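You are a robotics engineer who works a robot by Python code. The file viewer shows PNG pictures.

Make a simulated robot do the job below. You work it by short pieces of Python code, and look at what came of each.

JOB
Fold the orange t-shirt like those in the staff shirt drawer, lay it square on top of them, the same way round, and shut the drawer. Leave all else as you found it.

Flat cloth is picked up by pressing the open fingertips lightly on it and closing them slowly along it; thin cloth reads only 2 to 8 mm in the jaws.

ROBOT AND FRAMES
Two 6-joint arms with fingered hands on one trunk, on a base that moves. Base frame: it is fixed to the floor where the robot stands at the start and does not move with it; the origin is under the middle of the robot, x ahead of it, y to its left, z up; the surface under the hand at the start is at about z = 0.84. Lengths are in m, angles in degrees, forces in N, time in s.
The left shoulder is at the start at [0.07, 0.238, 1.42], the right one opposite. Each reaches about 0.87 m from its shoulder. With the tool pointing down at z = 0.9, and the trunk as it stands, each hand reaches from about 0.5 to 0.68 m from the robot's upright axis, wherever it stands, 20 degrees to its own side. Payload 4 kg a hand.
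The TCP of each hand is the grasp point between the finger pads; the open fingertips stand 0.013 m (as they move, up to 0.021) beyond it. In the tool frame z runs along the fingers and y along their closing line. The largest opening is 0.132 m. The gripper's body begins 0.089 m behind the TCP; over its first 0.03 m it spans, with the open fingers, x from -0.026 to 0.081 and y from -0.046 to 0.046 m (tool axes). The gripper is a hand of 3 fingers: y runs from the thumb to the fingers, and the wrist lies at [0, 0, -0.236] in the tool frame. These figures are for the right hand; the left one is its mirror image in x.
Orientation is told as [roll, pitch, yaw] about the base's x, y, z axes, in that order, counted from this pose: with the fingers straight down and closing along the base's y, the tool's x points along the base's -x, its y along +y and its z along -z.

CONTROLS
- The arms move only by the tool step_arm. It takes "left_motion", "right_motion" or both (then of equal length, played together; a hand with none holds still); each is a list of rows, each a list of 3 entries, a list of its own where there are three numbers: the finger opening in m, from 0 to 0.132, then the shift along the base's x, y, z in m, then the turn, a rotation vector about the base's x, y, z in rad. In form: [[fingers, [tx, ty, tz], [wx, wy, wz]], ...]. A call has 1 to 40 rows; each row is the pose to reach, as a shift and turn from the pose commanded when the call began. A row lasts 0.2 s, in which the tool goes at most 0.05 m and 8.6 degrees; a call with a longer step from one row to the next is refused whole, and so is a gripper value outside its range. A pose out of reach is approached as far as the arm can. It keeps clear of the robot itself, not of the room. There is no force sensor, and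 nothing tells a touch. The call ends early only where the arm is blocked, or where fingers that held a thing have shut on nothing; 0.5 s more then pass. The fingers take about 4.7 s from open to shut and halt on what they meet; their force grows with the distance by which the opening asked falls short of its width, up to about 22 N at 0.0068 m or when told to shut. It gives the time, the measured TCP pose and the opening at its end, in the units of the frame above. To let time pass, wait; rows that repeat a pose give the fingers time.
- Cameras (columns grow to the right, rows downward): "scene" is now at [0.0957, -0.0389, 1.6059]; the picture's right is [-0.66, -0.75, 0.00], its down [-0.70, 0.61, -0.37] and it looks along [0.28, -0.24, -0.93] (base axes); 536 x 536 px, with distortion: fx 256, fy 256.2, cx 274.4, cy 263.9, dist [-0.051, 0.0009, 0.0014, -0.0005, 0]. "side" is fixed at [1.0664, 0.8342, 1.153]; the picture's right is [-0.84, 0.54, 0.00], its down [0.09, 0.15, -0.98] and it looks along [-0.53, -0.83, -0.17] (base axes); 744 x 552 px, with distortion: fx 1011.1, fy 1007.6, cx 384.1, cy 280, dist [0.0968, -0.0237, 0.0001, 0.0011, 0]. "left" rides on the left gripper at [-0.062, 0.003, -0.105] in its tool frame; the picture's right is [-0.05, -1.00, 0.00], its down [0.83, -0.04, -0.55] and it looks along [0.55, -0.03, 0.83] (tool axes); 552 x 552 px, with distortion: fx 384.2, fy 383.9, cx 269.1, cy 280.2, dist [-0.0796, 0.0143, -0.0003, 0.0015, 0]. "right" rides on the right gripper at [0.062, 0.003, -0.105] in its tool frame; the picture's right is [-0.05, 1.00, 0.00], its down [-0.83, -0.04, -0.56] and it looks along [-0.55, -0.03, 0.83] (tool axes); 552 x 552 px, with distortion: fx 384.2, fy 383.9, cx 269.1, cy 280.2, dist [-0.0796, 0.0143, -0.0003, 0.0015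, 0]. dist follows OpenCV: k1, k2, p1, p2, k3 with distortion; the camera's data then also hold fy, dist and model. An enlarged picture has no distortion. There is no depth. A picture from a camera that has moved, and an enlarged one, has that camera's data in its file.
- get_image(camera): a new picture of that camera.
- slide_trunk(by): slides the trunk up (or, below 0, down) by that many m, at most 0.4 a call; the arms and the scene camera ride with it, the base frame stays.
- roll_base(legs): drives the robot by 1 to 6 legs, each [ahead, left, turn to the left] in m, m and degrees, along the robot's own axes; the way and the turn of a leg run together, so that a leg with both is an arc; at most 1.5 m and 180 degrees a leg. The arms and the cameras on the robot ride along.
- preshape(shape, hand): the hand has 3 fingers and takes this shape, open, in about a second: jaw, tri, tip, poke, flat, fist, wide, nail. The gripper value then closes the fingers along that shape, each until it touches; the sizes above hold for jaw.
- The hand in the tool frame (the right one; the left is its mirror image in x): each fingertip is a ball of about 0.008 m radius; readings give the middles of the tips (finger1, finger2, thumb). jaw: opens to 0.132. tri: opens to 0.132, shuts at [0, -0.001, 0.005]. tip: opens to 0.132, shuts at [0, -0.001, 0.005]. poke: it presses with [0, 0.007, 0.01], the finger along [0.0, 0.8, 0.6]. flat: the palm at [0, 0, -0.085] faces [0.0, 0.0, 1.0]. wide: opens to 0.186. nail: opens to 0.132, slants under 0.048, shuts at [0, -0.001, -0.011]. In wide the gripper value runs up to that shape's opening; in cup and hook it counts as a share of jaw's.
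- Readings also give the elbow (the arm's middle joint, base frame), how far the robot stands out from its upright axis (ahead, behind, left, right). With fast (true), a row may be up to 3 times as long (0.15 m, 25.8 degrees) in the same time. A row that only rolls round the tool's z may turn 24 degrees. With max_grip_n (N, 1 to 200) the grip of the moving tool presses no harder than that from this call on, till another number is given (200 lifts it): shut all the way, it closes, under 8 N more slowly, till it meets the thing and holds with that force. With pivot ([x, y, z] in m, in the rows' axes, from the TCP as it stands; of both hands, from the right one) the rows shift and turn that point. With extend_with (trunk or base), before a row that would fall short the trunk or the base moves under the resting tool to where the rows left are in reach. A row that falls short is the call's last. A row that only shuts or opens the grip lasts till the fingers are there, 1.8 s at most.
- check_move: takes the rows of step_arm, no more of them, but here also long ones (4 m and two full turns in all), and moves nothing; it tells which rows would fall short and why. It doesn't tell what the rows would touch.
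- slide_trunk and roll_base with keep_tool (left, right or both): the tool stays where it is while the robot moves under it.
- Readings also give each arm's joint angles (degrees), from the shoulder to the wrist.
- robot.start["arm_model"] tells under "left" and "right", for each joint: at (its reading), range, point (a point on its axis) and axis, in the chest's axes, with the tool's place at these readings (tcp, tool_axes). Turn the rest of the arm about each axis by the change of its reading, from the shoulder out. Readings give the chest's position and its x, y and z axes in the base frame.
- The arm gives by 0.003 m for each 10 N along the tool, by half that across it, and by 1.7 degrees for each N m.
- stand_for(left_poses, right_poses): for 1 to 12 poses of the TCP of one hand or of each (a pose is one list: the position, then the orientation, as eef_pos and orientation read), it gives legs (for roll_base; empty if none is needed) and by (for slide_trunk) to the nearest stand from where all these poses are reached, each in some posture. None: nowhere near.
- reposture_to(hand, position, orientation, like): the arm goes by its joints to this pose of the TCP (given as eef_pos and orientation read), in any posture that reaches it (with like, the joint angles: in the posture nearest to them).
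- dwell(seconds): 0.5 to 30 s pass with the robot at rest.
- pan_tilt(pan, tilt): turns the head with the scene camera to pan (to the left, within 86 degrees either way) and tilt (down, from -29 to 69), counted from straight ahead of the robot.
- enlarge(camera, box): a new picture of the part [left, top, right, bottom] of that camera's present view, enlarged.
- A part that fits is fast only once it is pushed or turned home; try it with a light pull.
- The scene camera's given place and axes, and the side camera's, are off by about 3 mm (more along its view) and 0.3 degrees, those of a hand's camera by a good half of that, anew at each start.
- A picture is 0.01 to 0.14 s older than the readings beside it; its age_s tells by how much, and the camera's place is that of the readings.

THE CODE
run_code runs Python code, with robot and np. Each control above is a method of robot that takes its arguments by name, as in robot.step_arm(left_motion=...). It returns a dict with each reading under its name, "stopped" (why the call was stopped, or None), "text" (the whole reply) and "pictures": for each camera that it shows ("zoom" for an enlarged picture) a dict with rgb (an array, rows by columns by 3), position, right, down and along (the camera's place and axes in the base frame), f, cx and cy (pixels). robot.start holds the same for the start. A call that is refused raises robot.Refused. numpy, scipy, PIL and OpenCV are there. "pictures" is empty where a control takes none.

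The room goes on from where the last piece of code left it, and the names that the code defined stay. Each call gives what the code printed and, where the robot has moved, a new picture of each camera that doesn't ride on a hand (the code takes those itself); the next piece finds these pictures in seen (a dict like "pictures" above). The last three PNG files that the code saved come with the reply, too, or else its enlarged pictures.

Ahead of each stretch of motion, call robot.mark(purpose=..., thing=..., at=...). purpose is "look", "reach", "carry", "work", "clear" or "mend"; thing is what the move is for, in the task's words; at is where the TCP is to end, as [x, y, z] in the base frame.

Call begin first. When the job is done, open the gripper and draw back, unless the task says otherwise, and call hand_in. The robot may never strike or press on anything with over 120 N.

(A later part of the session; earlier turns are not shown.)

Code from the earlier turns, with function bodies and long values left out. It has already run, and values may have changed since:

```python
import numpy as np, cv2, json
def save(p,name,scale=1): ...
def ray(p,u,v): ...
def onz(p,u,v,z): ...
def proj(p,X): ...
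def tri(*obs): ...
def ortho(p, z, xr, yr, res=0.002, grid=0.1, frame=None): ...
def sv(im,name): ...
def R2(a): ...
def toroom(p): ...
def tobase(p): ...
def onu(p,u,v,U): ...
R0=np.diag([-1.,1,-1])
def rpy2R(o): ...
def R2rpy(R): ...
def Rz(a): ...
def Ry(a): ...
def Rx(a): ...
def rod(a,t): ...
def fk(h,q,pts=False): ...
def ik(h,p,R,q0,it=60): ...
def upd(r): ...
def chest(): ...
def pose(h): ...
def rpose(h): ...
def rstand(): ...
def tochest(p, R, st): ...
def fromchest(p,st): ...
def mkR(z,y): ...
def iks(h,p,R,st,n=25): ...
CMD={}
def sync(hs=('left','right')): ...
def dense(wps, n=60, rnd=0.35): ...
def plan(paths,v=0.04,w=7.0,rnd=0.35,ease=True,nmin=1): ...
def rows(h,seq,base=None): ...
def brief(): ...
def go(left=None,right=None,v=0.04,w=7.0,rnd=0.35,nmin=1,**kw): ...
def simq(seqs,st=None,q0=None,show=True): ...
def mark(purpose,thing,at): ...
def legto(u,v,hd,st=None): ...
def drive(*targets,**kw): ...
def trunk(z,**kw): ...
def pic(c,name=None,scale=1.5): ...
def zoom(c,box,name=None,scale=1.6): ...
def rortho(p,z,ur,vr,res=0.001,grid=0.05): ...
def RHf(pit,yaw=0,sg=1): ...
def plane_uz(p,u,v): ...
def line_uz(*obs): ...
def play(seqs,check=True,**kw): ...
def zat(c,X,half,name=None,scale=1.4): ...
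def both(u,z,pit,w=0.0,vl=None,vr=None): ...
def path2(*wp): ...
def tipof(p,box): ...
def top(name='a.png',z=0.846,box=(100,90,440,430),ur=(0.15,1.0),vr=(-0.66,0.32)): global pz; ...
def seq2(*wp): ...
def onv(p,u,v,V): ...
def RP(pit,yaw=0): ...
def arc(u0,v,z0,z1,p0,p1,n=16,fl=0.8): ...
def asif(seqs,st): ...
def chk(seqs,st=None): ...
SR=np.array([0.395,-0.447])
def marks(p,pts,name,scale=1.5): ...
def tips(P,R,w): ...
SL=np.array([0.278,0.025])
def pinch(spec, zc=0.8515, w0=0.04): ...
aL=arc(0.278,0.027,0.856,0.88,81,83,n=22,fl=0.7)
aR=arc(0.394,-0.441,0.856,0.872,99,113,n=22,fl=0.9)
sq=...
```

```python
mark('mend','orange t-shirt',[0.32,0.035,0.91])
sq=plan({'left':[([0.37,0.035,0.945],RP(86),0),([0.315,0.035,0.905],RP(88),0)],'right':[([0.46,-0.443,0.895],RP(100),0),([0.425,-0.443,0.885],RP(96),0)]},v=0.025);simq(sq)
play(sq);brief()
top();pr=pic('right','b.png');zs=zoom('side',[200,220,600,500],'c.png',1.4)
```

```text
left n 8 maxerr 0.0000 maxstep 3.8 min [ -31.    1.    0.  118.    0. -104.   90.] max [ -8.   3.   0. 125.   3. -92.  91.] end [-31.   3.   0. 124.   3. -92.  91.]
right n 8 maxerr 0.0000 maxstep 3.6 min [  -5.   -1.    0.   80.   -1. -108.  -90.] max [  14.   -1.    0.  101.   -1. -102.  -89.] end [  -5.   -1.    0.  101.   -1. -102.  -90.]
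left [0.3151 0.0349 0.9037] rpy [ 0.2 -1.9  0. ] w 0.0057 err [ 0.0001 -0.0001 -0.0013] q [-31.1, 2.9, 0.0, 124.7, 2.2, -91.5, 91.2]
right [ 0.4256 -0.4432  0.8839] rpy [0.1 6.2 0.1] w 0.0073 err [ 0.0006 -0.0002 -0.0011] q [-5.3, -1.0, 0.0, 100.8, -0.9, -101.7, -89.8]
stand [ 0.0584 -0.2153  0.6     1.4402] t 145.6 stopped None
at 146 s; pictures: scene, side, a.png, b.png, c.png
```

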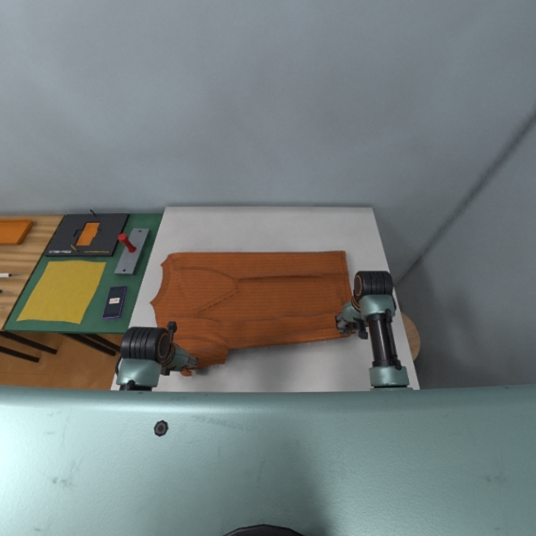

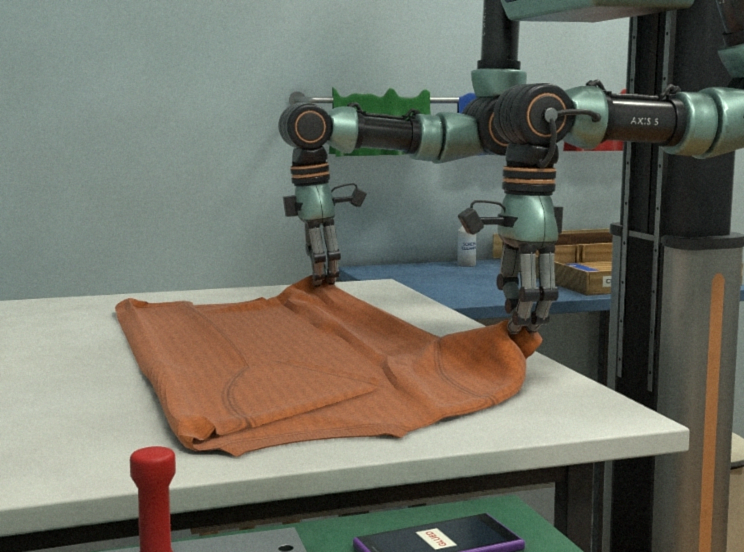

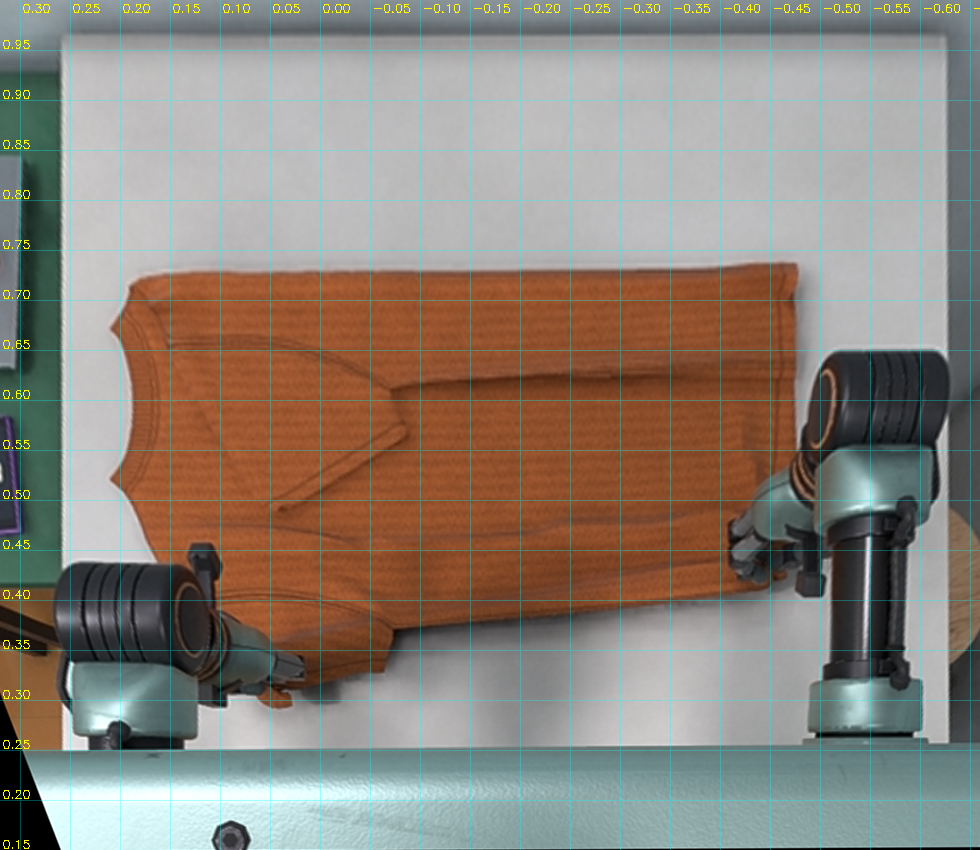

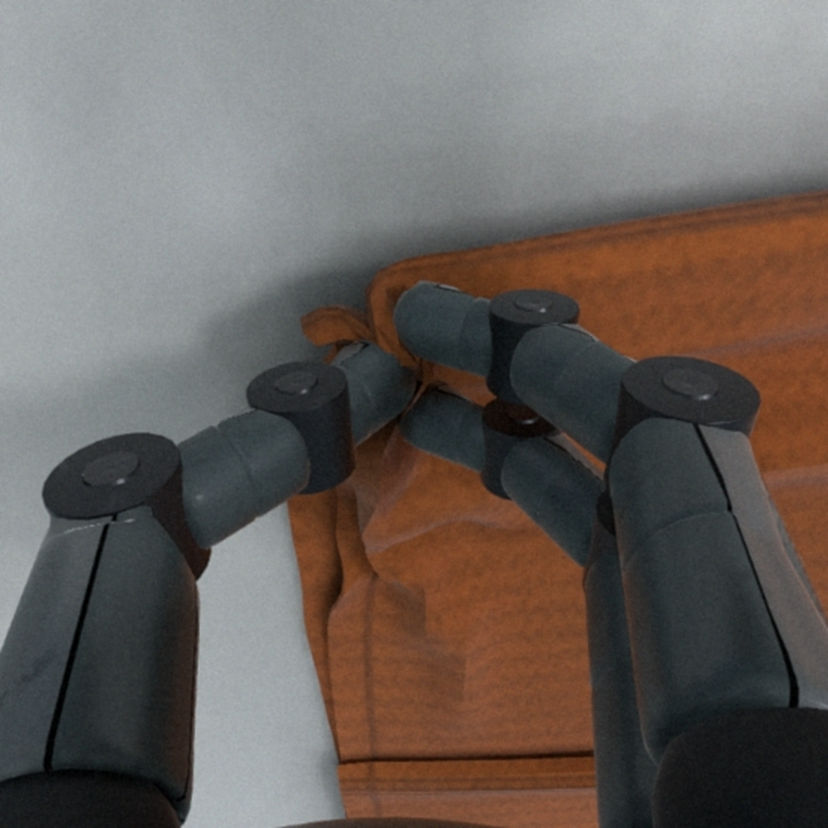

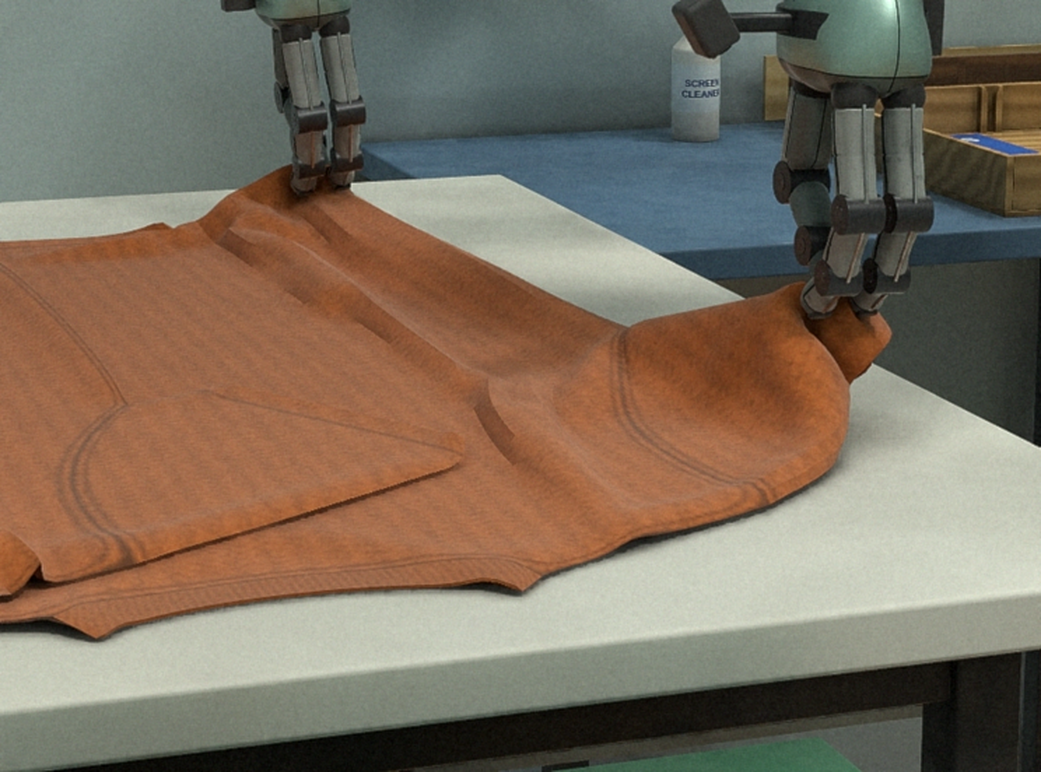

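```python
mark('work','orange t-shirt',[0.54,0.03,0.92])
sq=plan({'left':[([0.39,0.033,0.955],RP(88),0),([0.475,0.03,0.958],RP(90),0),([0.54,0.03,0.92],RP(100),0)],'right':[([0.45,-0.443,0.897],RP(101),0),([0.48,-0.443,0.898],RP(106),0),([0.505,-0.443,0.888],RP(112),0)]},v=0.022);simq(sq)
play(sq);brief()
top();pl=pic('left','b.png');zs=zoom('side',[160,220,500,470],'c.png',1.4)
```

```text
left n 13 maxerr 0.0000 maxstep 8.7 min [ -31.    0.    0.   76.   -0. -109.   89.] max [ 20.   3.   0. 125.   3. -92.  91.] end [  20.    0.    0.   76.   -0. -106.   89.]
right n 13 maxerr 0.0000 maxstep 4.9 min [  -5.   -1.    0.   65.   -1. -110.  -90.] max [  22.   -0.    0.  101.   -0. -102.  -89.] end [  22.   -0.    0.   65.   -0. -109.  -89.]
left [0.5402 0.0302 0.9187] rpy [ 0.1 10.  -0. ] w 0.0057 err [ 0.0002  0.0002 -0.0013] q [18.8, 0.3, 0.0, 77.8, 0.1, -106.4, 89.5]
right [ 0.5059 -0.4433  0.8873] rpy [-0.  21.9 -0. ] w 0.0073 err [ 0.0009 -0.0003 -0.0007] q [21.3, -0.5, 0.0, 66.1, -0.3, -109.1, -89.4]
stand [ 0.0584 -0.2153  0.6     1.4402] t 148.9 stopped None
at 149 s; pictures: scene, side, a.png, b.png, c.png
```

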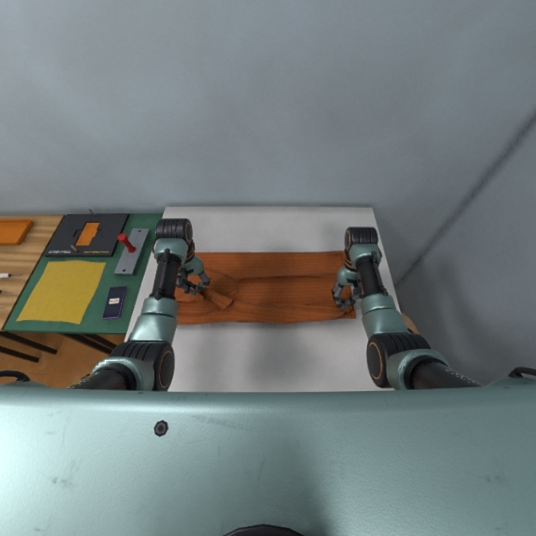

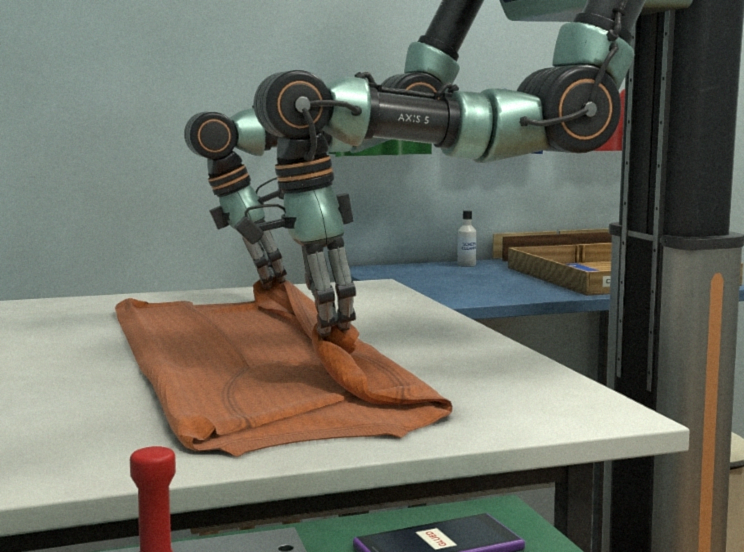

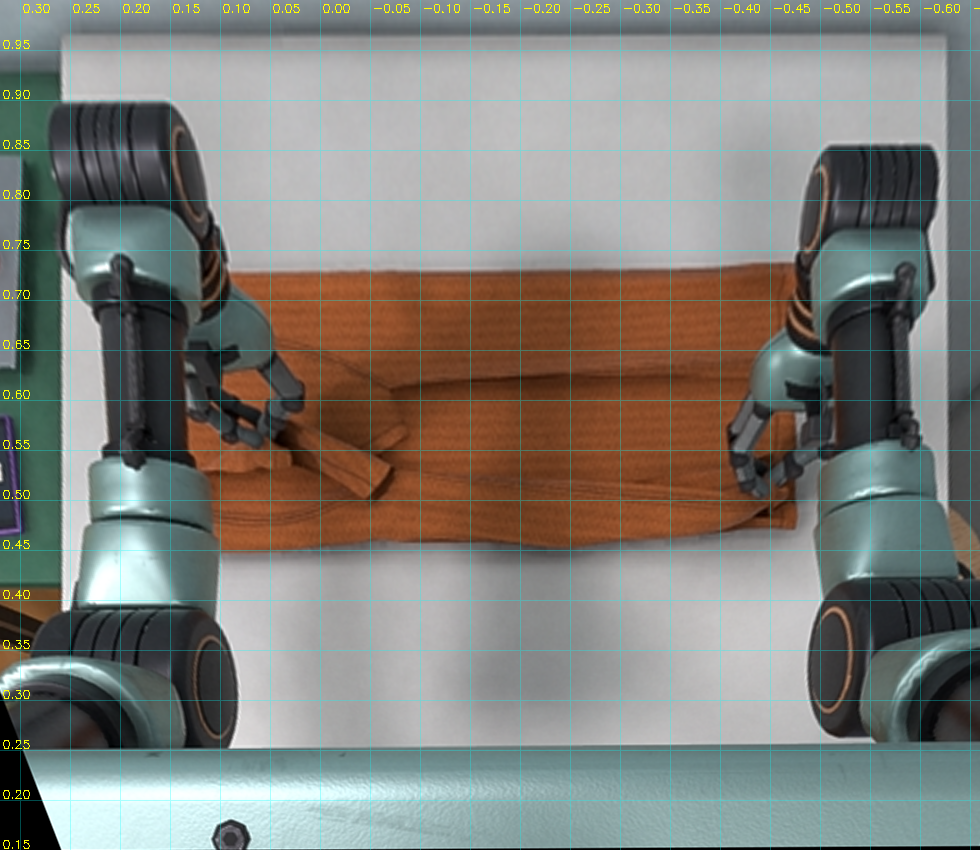

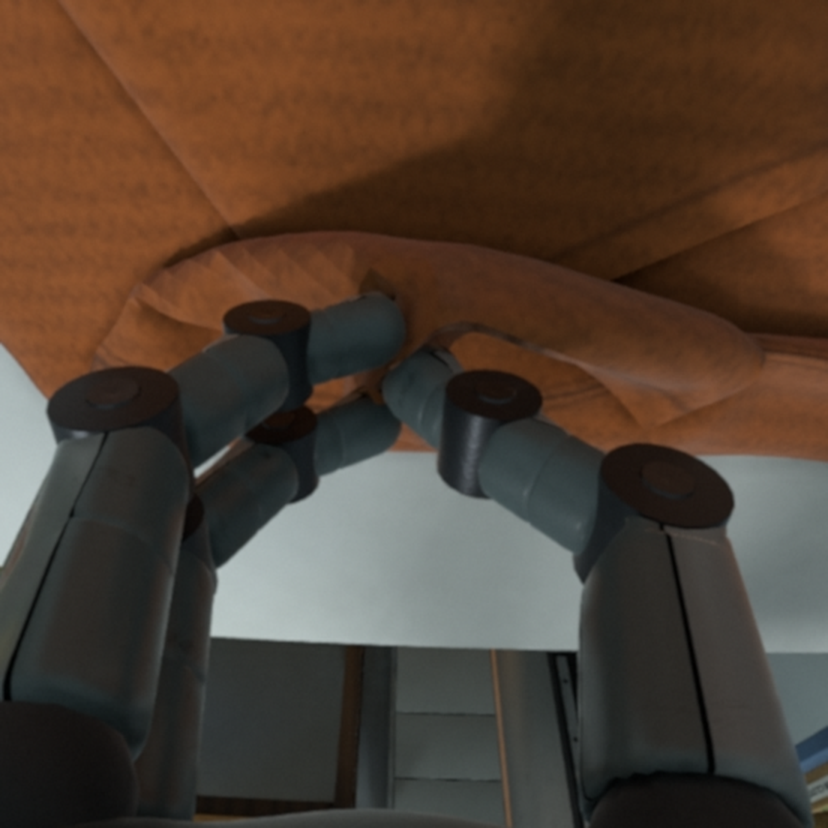

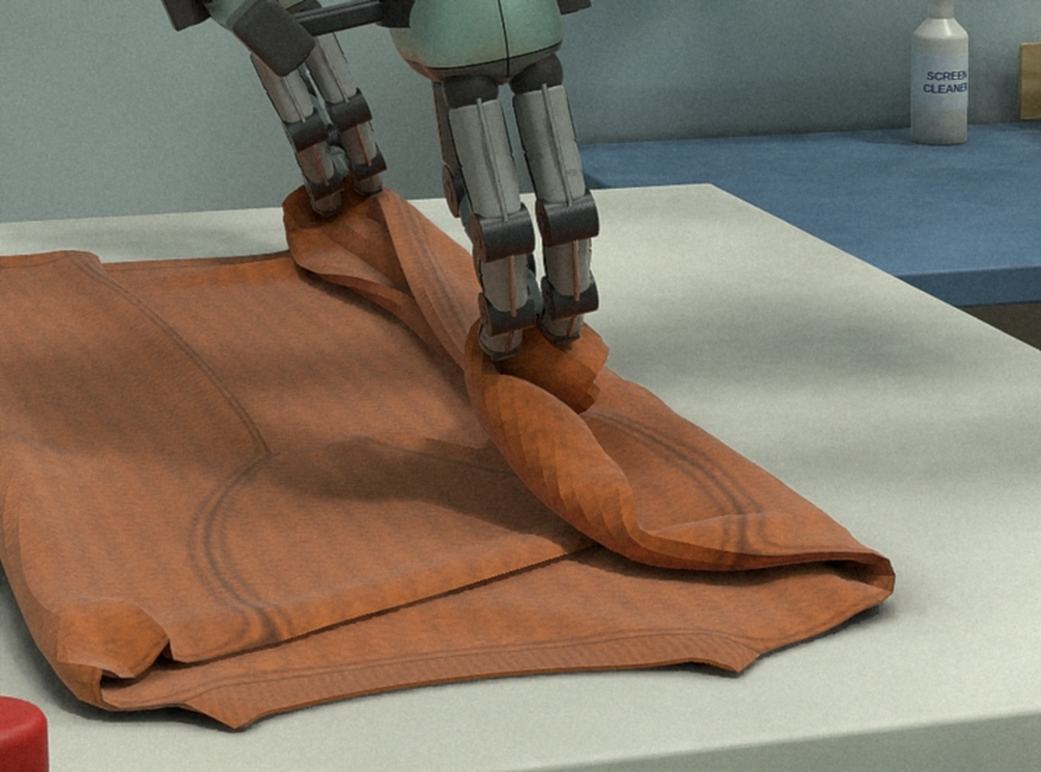

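```python
mark('work','orange t-shirt',[0.59,0.03,0.896])
sq=plan({'left':[([0.588,0.03,0.897],RP(101),0)],'right':[([0.526,-0.443,0.882],RP(117),0)]},v=0.014);simq(sq)
play(sq);brief()
top();pr=pic('right','b.png');zs=zoom('side',[160,220,500,470],'c.png',1.4)
```

```text
left n 6 maxerr 0.0000 maxstep 5.1 min [  19.    0.    0.   54.   -0. -106.   89.] max [ 32.   0.   0.  78.   0. -96.  90.] end [ 32.   0.   0.  54.  -0. -96.  89.]
right n 6 maxerr 0.0000 maxstep 4.4 min [  21.   -0.    0.   45.   -0. -109.  -89.] max [  33.   -0.    0.   66.    0. -105.  -89.] end [  33.   -0.    0.   45.    0. -105.  -89.]
left [0.5885 0.03   0.8954] rpy [ 0.1 10.9  0. ] w 0.0057 err [ 0.0005  0.     -0.0016] q [30.3, 0.2, 0.0, 56.2, 0.0, -97.2, 89.5]
right [ 0.527  -0.4437  0.8807] rpy [-0.1 27.   0.1] w 0.0073 err [ 0.001  -0.0007 -0.0013] q [31.9, -0.4, 0.0, 46.8, -0.1, -105.6, -89.4]
stand [ 0.0584 -0.2153  0.6     1.4402] t 151.0 stopped None
at 151 s; pictures: scene, side, a.png, b.png, c.png
```

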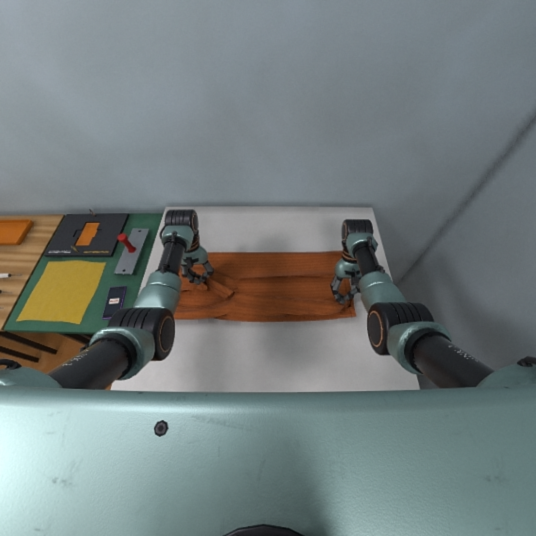

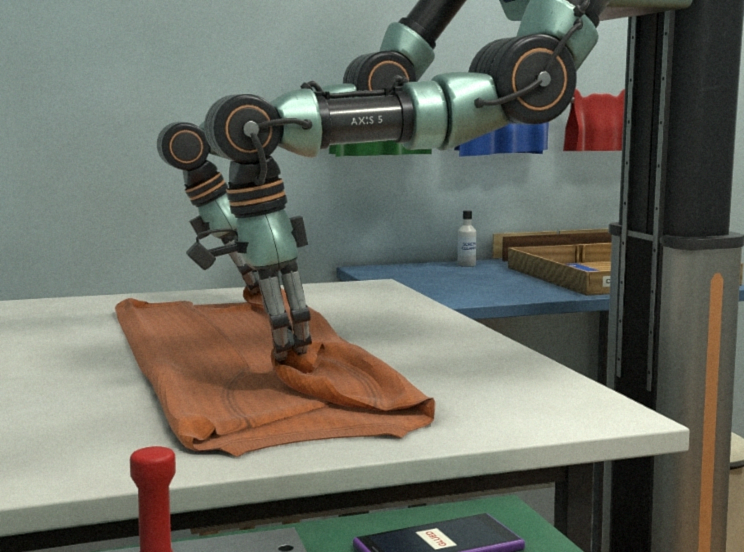

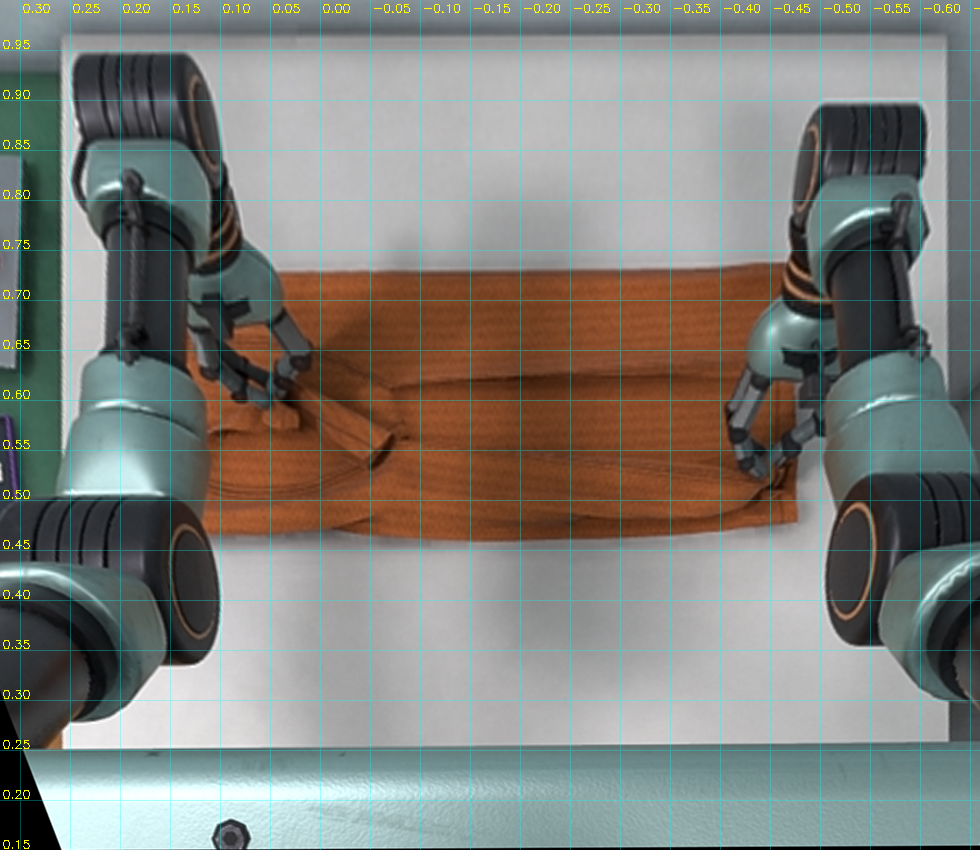

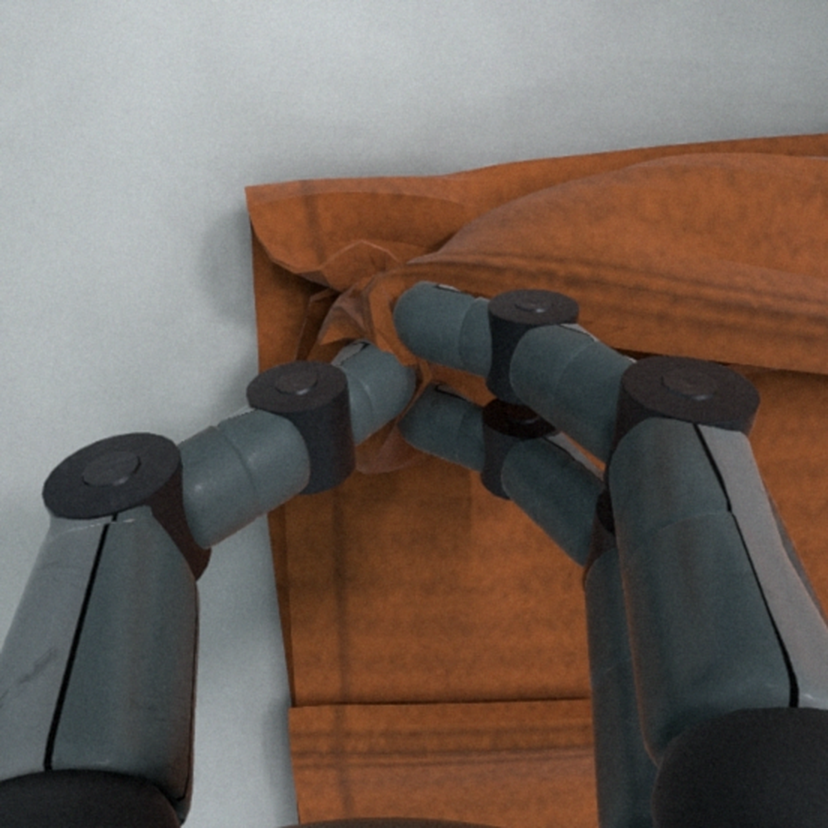

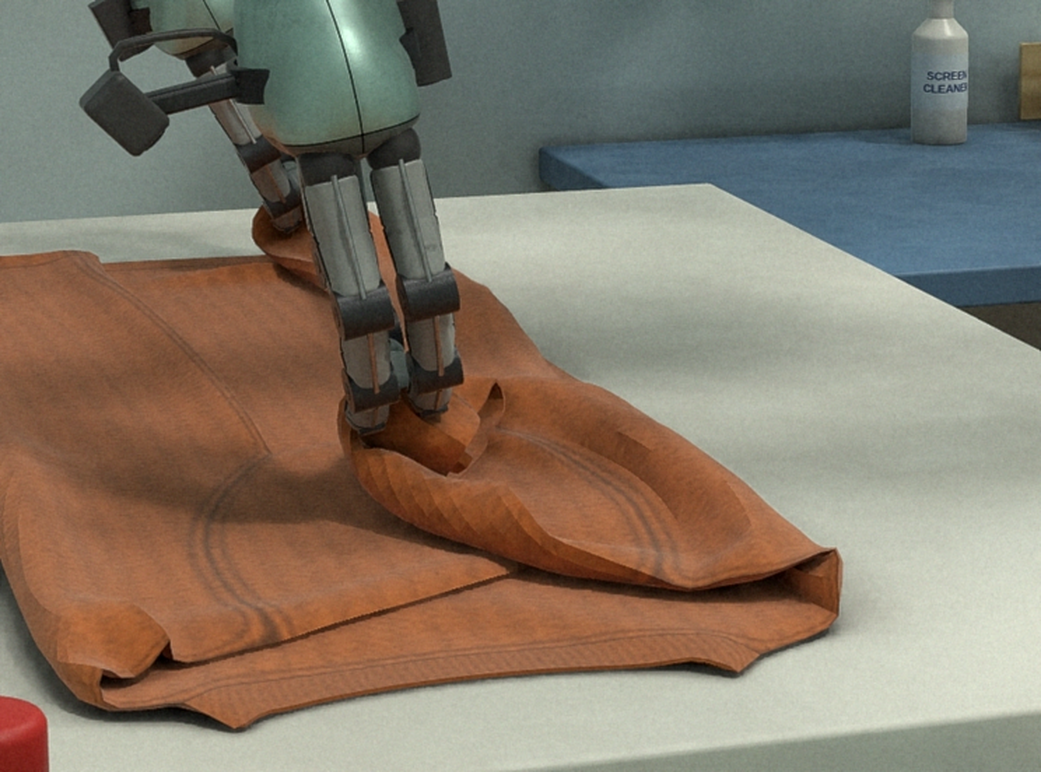

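```python
mark('clear','orange t-shirt',[0.60,0.03,0.95])
L=[([0.592,0.03,0.895],RP(100),0.0),([0.592,0.03,0.895],RP(100),0.03)]
Rr=[([0.529,-0.443,0.880],RP(116),0.0),([0.529,-0.443,0.880],RP(116),0.03)]
L=[(np.array(a),b,c) for a,b,c in L];Rr=[(np.array(a),b,c) for a,b,c in Rr]
play({'left':L,'right':Rr})
sq=plan({'left':[([0.645,0.03,0.895],RP(88),0.035),([0.65,0.03,0.96],RP(84),0.04)],'right':[([0.575,-0.443,0.88],RP(103),0.035),([0.58,-0.45,0.95],RP(92),0.04)]},v=0.018);simq(sq)
play(sq);brief()
top();pl=pic('left','b.png');zs=zoom('side',[100,220,500,490],'c.png',1.4)
```

```text
left n 8 maxerr 0.0000 maxstep 4.2 min [ 29.   0.   0.  53.  -0. -96.  89.] max [ 32.   0.   0.  70.   0. -86.  90.] end [ 29.   0.   0.  70.   0. -93.  89.]
right n 8 maxerr 0.0000 maxstep 7.7 min [  21.   -0.    0.   47.   -0. -105.  -89.] max [ 32.   1.   0.  81.   1. -98. -89.] end [  21.    1.    0.   81.    1. -104.  -89.]
left [0.6495 0.0298 0.9585] rpy [ 0.2 -5.9 -0. ] w 0.0378 err [-0.0005 -0.0002 -0.0015] q [27.9, 0.2, 0.0, 71.9, 0.0, -93.7, 89.6]
right [ 0.5809 -0.4501  0.9489] rpy [-0.   2.1  0. ] w 0.0389 err [ 0.0009 -0.0001 -0.0011] q [20.2, 0.4, 0.0, 81.9, 0.4, -104.0, -89.7]
stand [ 0.0584 -0.2153  0.6     1.4402] t 154.9 stopped None
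at 155 s; pictures: scene, side, a.png, b.png, c.png
```

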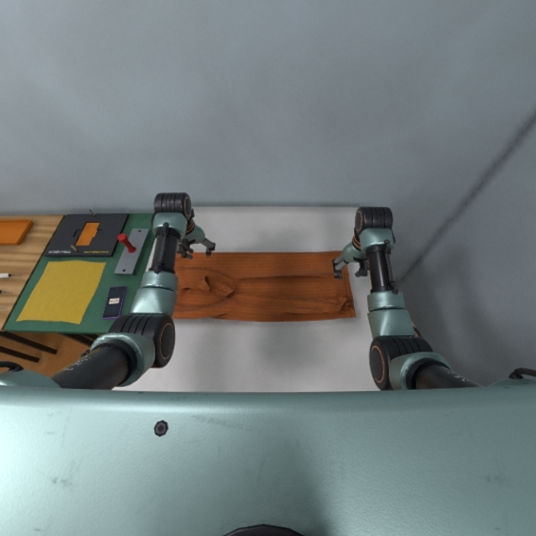

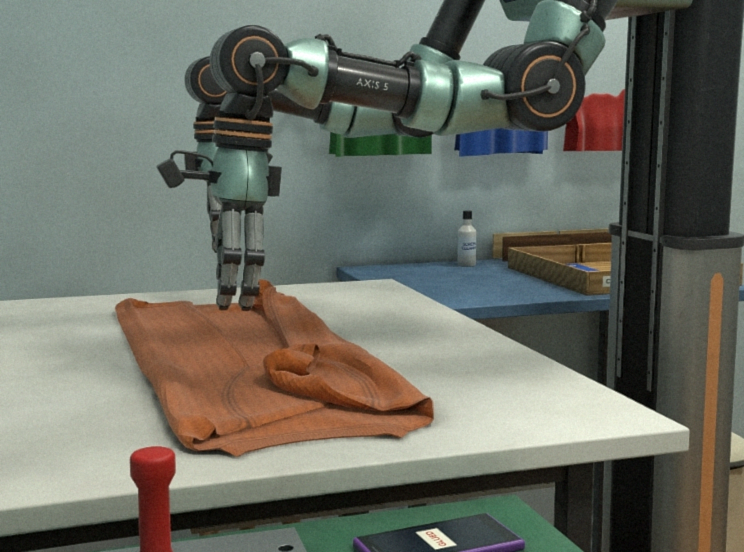

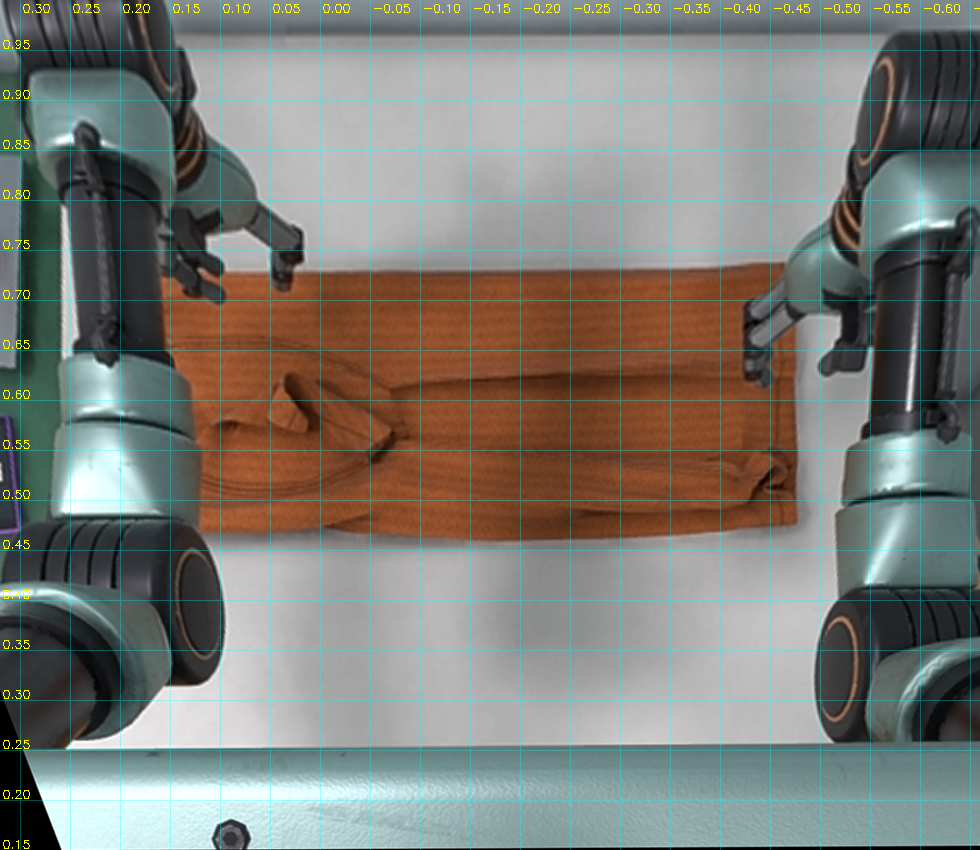

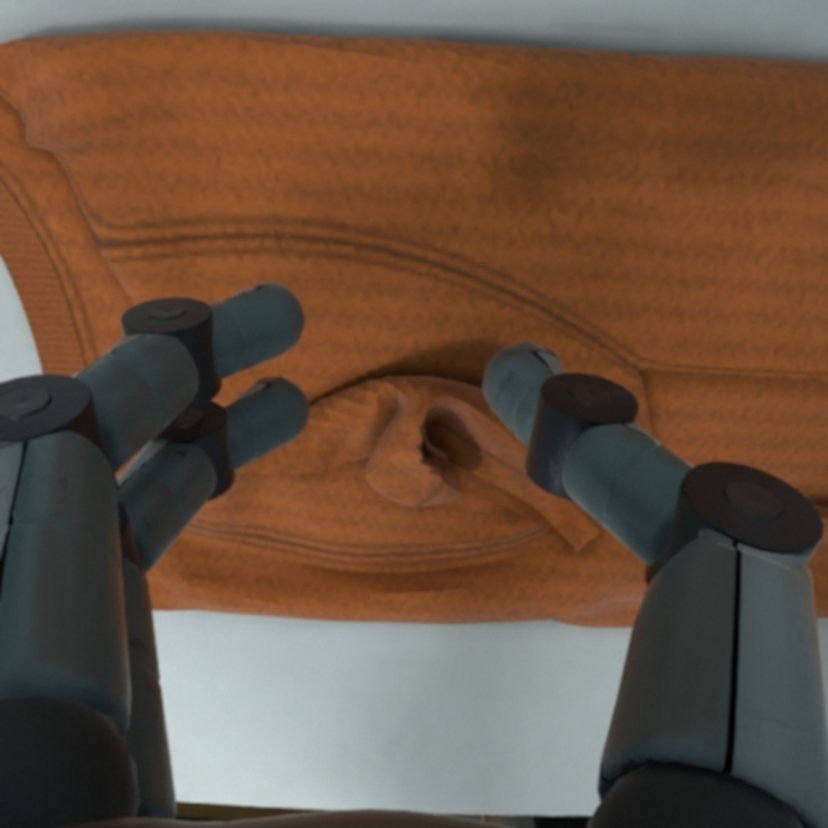

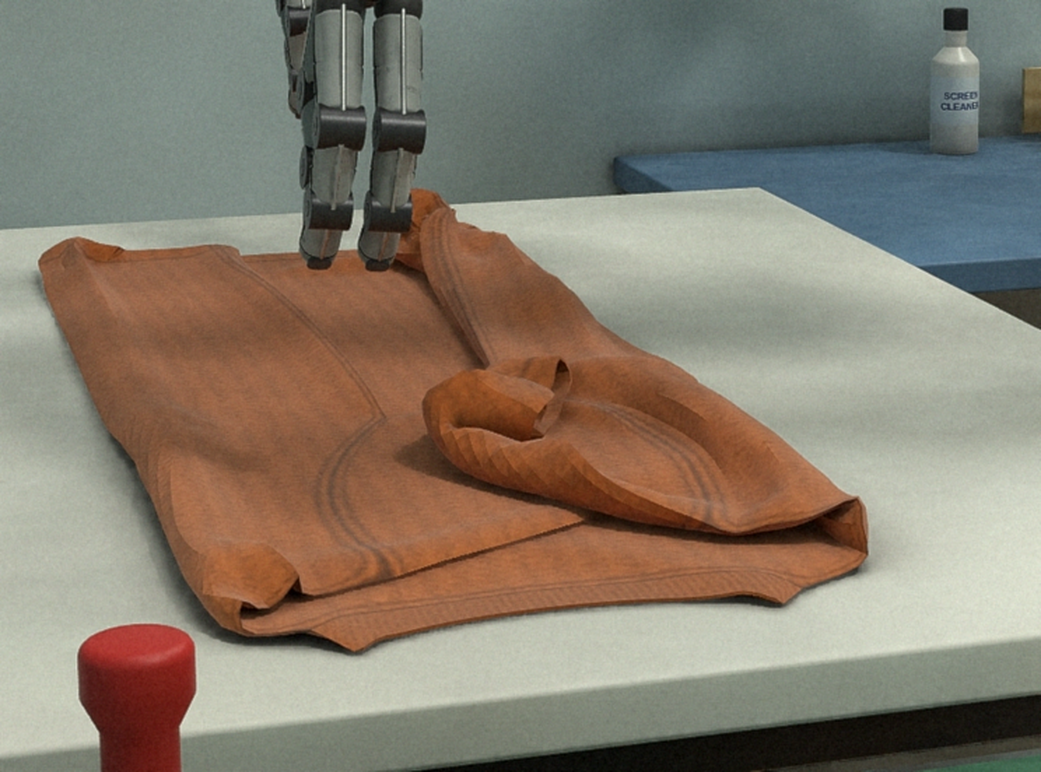

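```python
zl=zoom('left',[170,190,430,450],'a.png',1.7)
pr=pic('right','b.png')
zs=zoom('side',[230,265,390,400],'c.png',1.4)
print(zs['rgb'].shape)
```

```text
(552, 744, 3)
at 155 s; pictures: a.png, b.png, c.png
```

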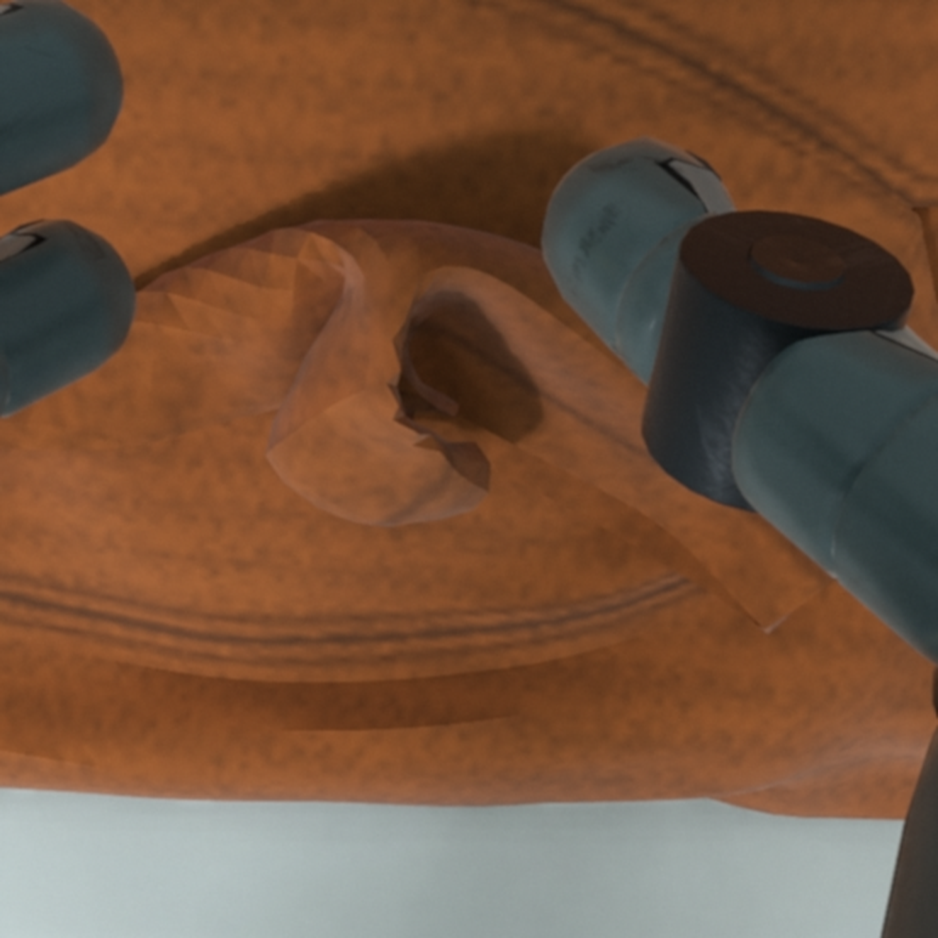

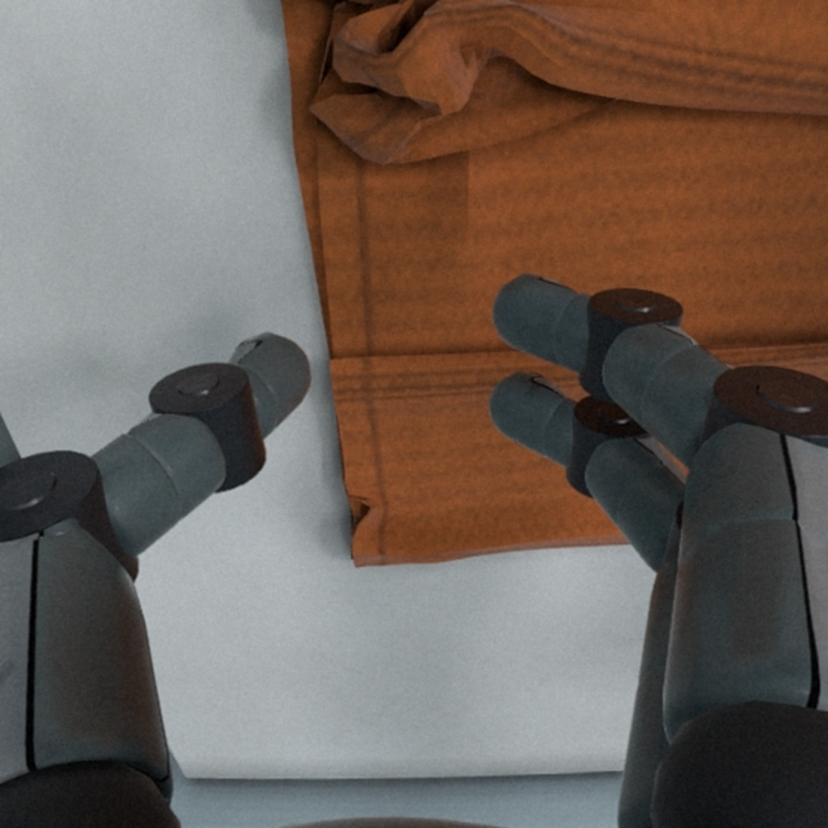

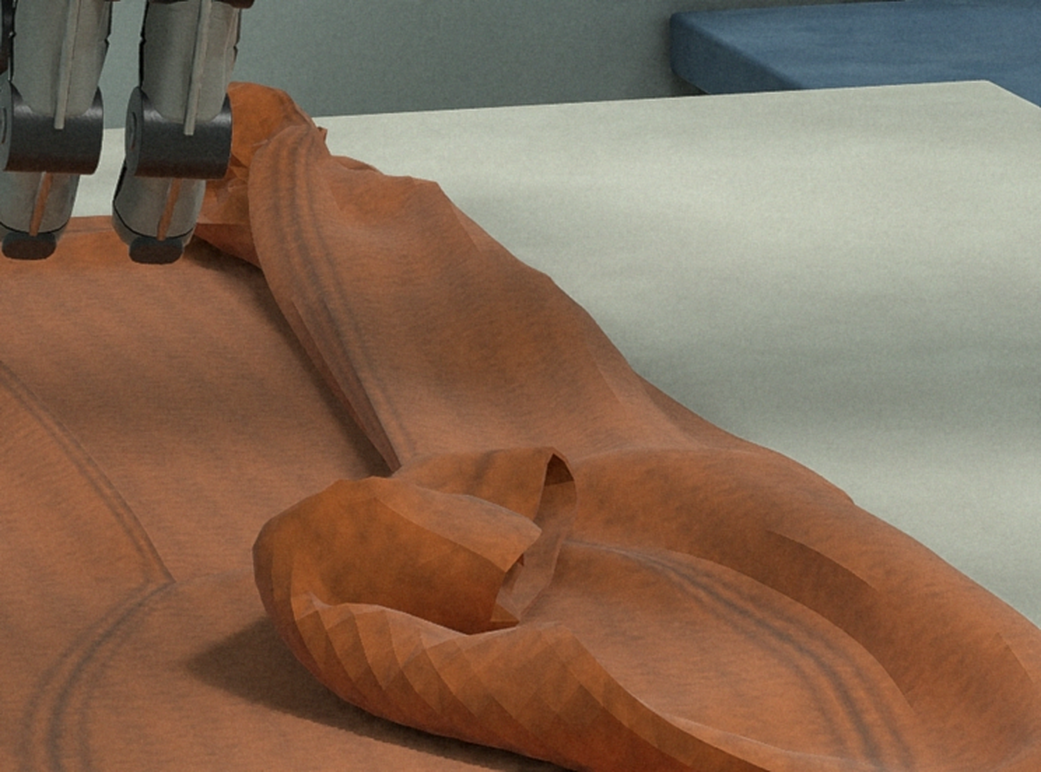

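```python
z1=zoom('scene',[175,250,255,330],'a.png',1.7)
z2=zoom('scene',[295,255,375,335],'b.png',1.7)
```

```text
at 155 s; pictures: a.png, b.png
```

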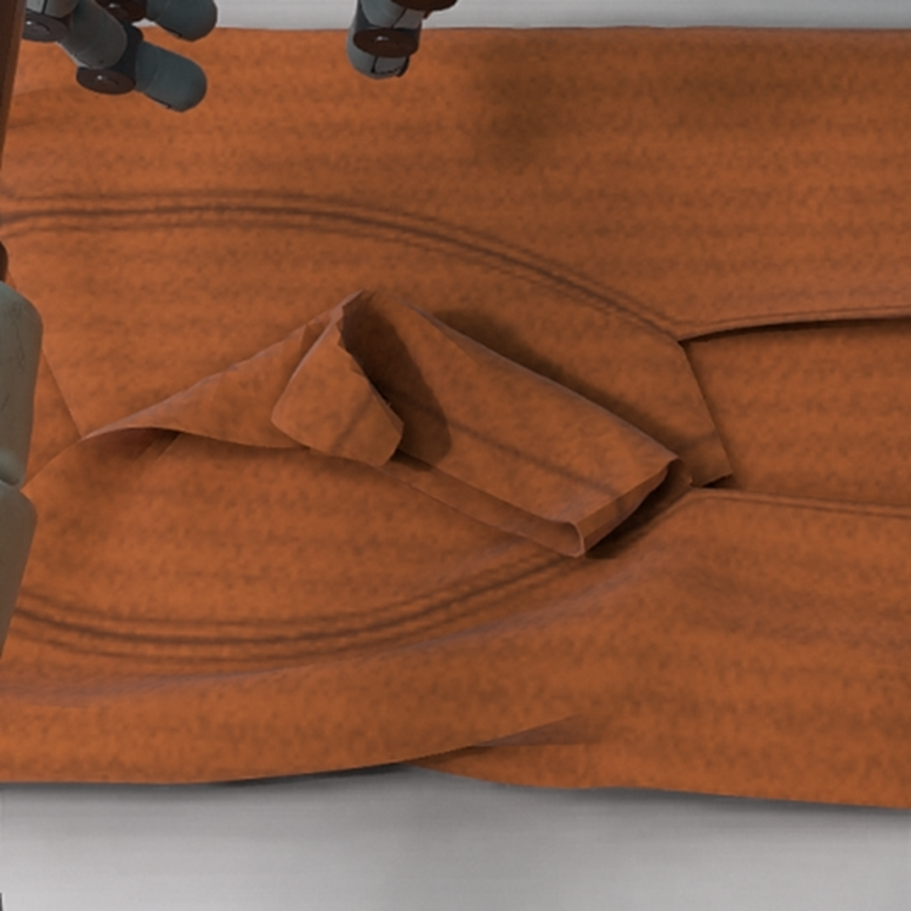

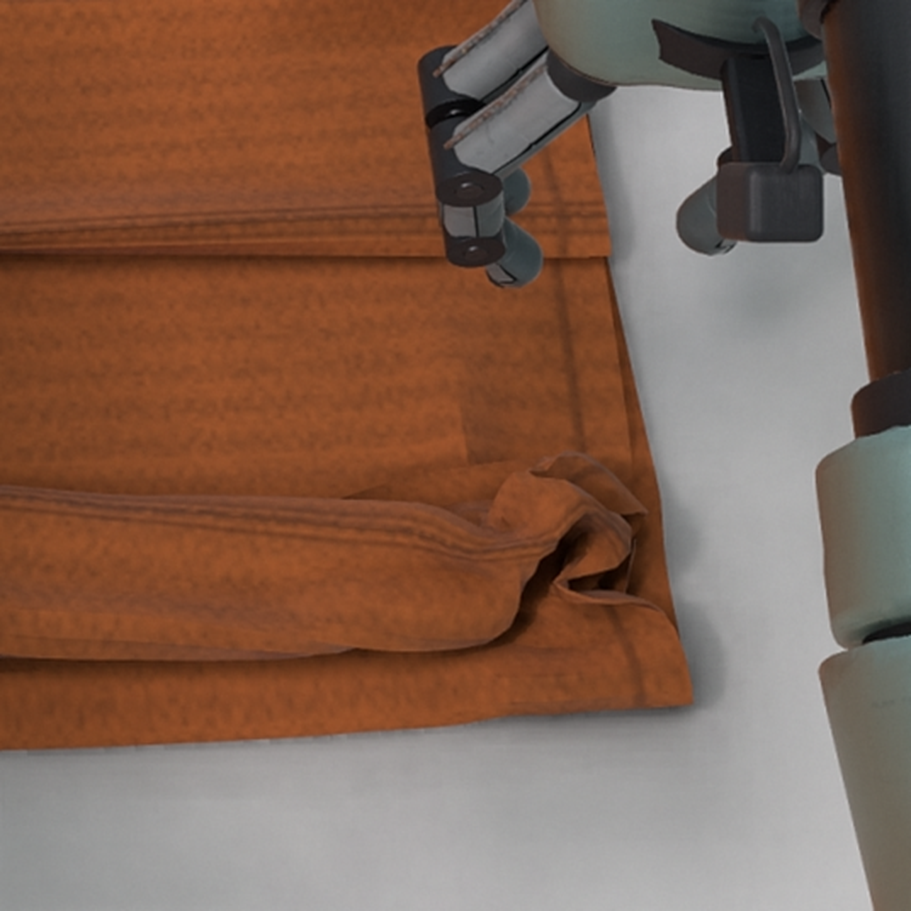

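```python
def T(*o):
    X,e=tri(*[(p,u/k,v/k) for p,u,v,k in o]);return toroom(X),e
print('tip R',T((z1,402,425,1.7),(zl,489,470,1.7)))
print('tip end',T((z1,383,466,1.7),(zl,487,493,1.7)))
print('tip L',T((z1,272,420,1.7),(zl,268,455,1.7)))
print('tip L side',T((z1,272,420,1.7),(zs,540,532,1.4)))
print('cuff corner',T((z1,581,556,1.7),(zl,768,631,1.7)))
print('hinge',T((z1,355,295,1.7),(zl,355,270,1.7)))
print('underarm far',T((z1,680,340,1.7),(zl,925,207,1.7)))
print('seam',T((z1,250,640,1.7),(zl,300,645,1.7)))
print('hem lump A',T((z2,643,513,1.7),(pr,310,110,1.5)))
print('hem lump B',T((z2,575,453,1.7),(pr,385,163,1.5)))
print('hem lump C',T((z2,515,478,1.7),(pr,455,112,1.5)))
print('hem lump top',T((z2,545,480,1.7),(zs,262,86,1.4)))
print('hem fold corner',toroom(onz(z2,692/1.7,705/1.7,0.846)),'pleat',toroom(onz(z2,400/1.7,652/1.7,0.86)),'seam',toroom(onz(z2,300/1.7,505/1.7,0.86)))
```

```text
tip R (array([0.5676, 0.0032, 0.872 ]), [0.0011, 0.0011])
tip end (array([0.5577, 0.0053, 0.8667]), [0.0044, 0.0044])
tip L (array([0.5689, 0.042 , 0.872 ]), [0.0011, 0.0011])
tip L side (array([0.5642, 0.0403, 0.8804]), [0.0002, 0.0002])
cuff corner (array([ 0.5289, -0.054 ,  0.8665]), [0.0022, 0.0022])
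hinge (array([0.6084, 0.0256, 0.8761]), [0.0022, 0.0022])
underarm far (array([ 0.6105, -0.0723,  0.8473]), [0.0016, 0.0016])
seam (array([0.5078, 0.0391, 0.8527]), [0.0052, 0.0052])
hem lump A (array([ 0.533 , -0.4751,  0.8469]), [0.0036, 0.0036])
hem lump B (array([ 0.5497, -0.4535,  0.8534]), [0.0016, 0.0016])
hem lump C (array([ 0.5351, -0.4311,  0.8663]), [0.002, 0.002])
hem lump top (array([ 0.523 , -0.431 ,  0.8868]), [0.0034, 0.0034])
hem fold corner [ 0.475  -0.4768  0.846 ] pleat [ 0.4852 -0.3915  0.86  ] seam [ 0.5305 -0.3672  0.86  ]
at 155 s; pictures: none, as the robot has not moved
```

```python
def plough(pt,hd,pit=64,w=0.10):
    R=Rz(hd)@Ry(pit-90)@Rz(90)@R0
    return (np.array(pt,float)+np.array([0,0,0.008])-R@np.array([0,w/2+0.008,0.005]),R,w)
wl=[plough([0.53,0.027,0.90],-18),plough([0.53,0.027,0.856],-18)]
wr=[plough([0.486,-0.443,0.90],-22),plough([0.486,-0.443,0.854],-22)]
sq=plan({'left':wl,'right':wr},v=0.025,w=6.5);simq(sq)
simq({'left':[plough([0.53,0.027,0.856],-18),plough([0.70,0.015,0.854],-18,60)],'right':[plough([0.486,-0.443,0.854],-22),plough([0.59,-0.47,0.852],-22)]},q0={'left':[20,0,0,80,0,-70,160],'right':[20,0,0,80,0,-70,-160]})
mark('mend','orange t-shirt',wl[-1][0])
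play(sq);brief()
pl=pic('left','a.png');pr=pic('right','b.png');zs=zoom('side',[180,240,460,450],'c.png',1.4)
```

```text
left n 15 maxerr 0.0000 maxstep 6.3 min [  1.   0.   0.  71.   0. -94.  90.] max [ 28.   4.   0.  97.  12. -68. 161.] end [  1.   3.   0.  92.  11. -68. 160.]
right n 15 maxerr 0.0000 maxstep 6.1 min [  -8.   -6.    0.   82.  -17. -104. -158.] max [ 20.   0.   0. 106.   0. -68. -90.] end [  -8.   -5.    0.  100.  -15.  -68. -157.]
left n 2 maxerr 0.0000 maxstep 46.5 min [  1.   0.   0.  45.   0. -70. 156.] max [ 33.   3.   0.  92.  13. -51. 160.] end [ 33.   1.   0.  45.  13. -51. 156.]
right n 2 maxerr 0.0000 maxstep 27.6 min [  -8.   -5.    0.   78.  -15.  -70. -160.] max [  20.    0.    0.  100.    0.  -66. -155.] end [  11.    0.    0.   78.  -10.  -66. -155.]
left [0.5781 0.0115 0.8926] rpy [-25.9  -0.1  72.1] w 0.0992 err [ 0.0006 -0.     -0.0013] q [0.4, 2.7, 0.0, 92.5, 11.1, -68.1, 160.4]
right [ 0.5343 -0.4626  0.891 ] rpy [-25.8  -0.1  68. ] w 0.0979 err [ 0.002  -0.0008 -0.0009] q [-7.5, -4.7, 0.0, 100.2, -14.4, -68.6, -156.7]
stand [ 0.0584 -0.2153  0.6     1.4402] t 159.0 stopped None
at 159 s; pictures: scene, side, a.png, b.png, c.png
```

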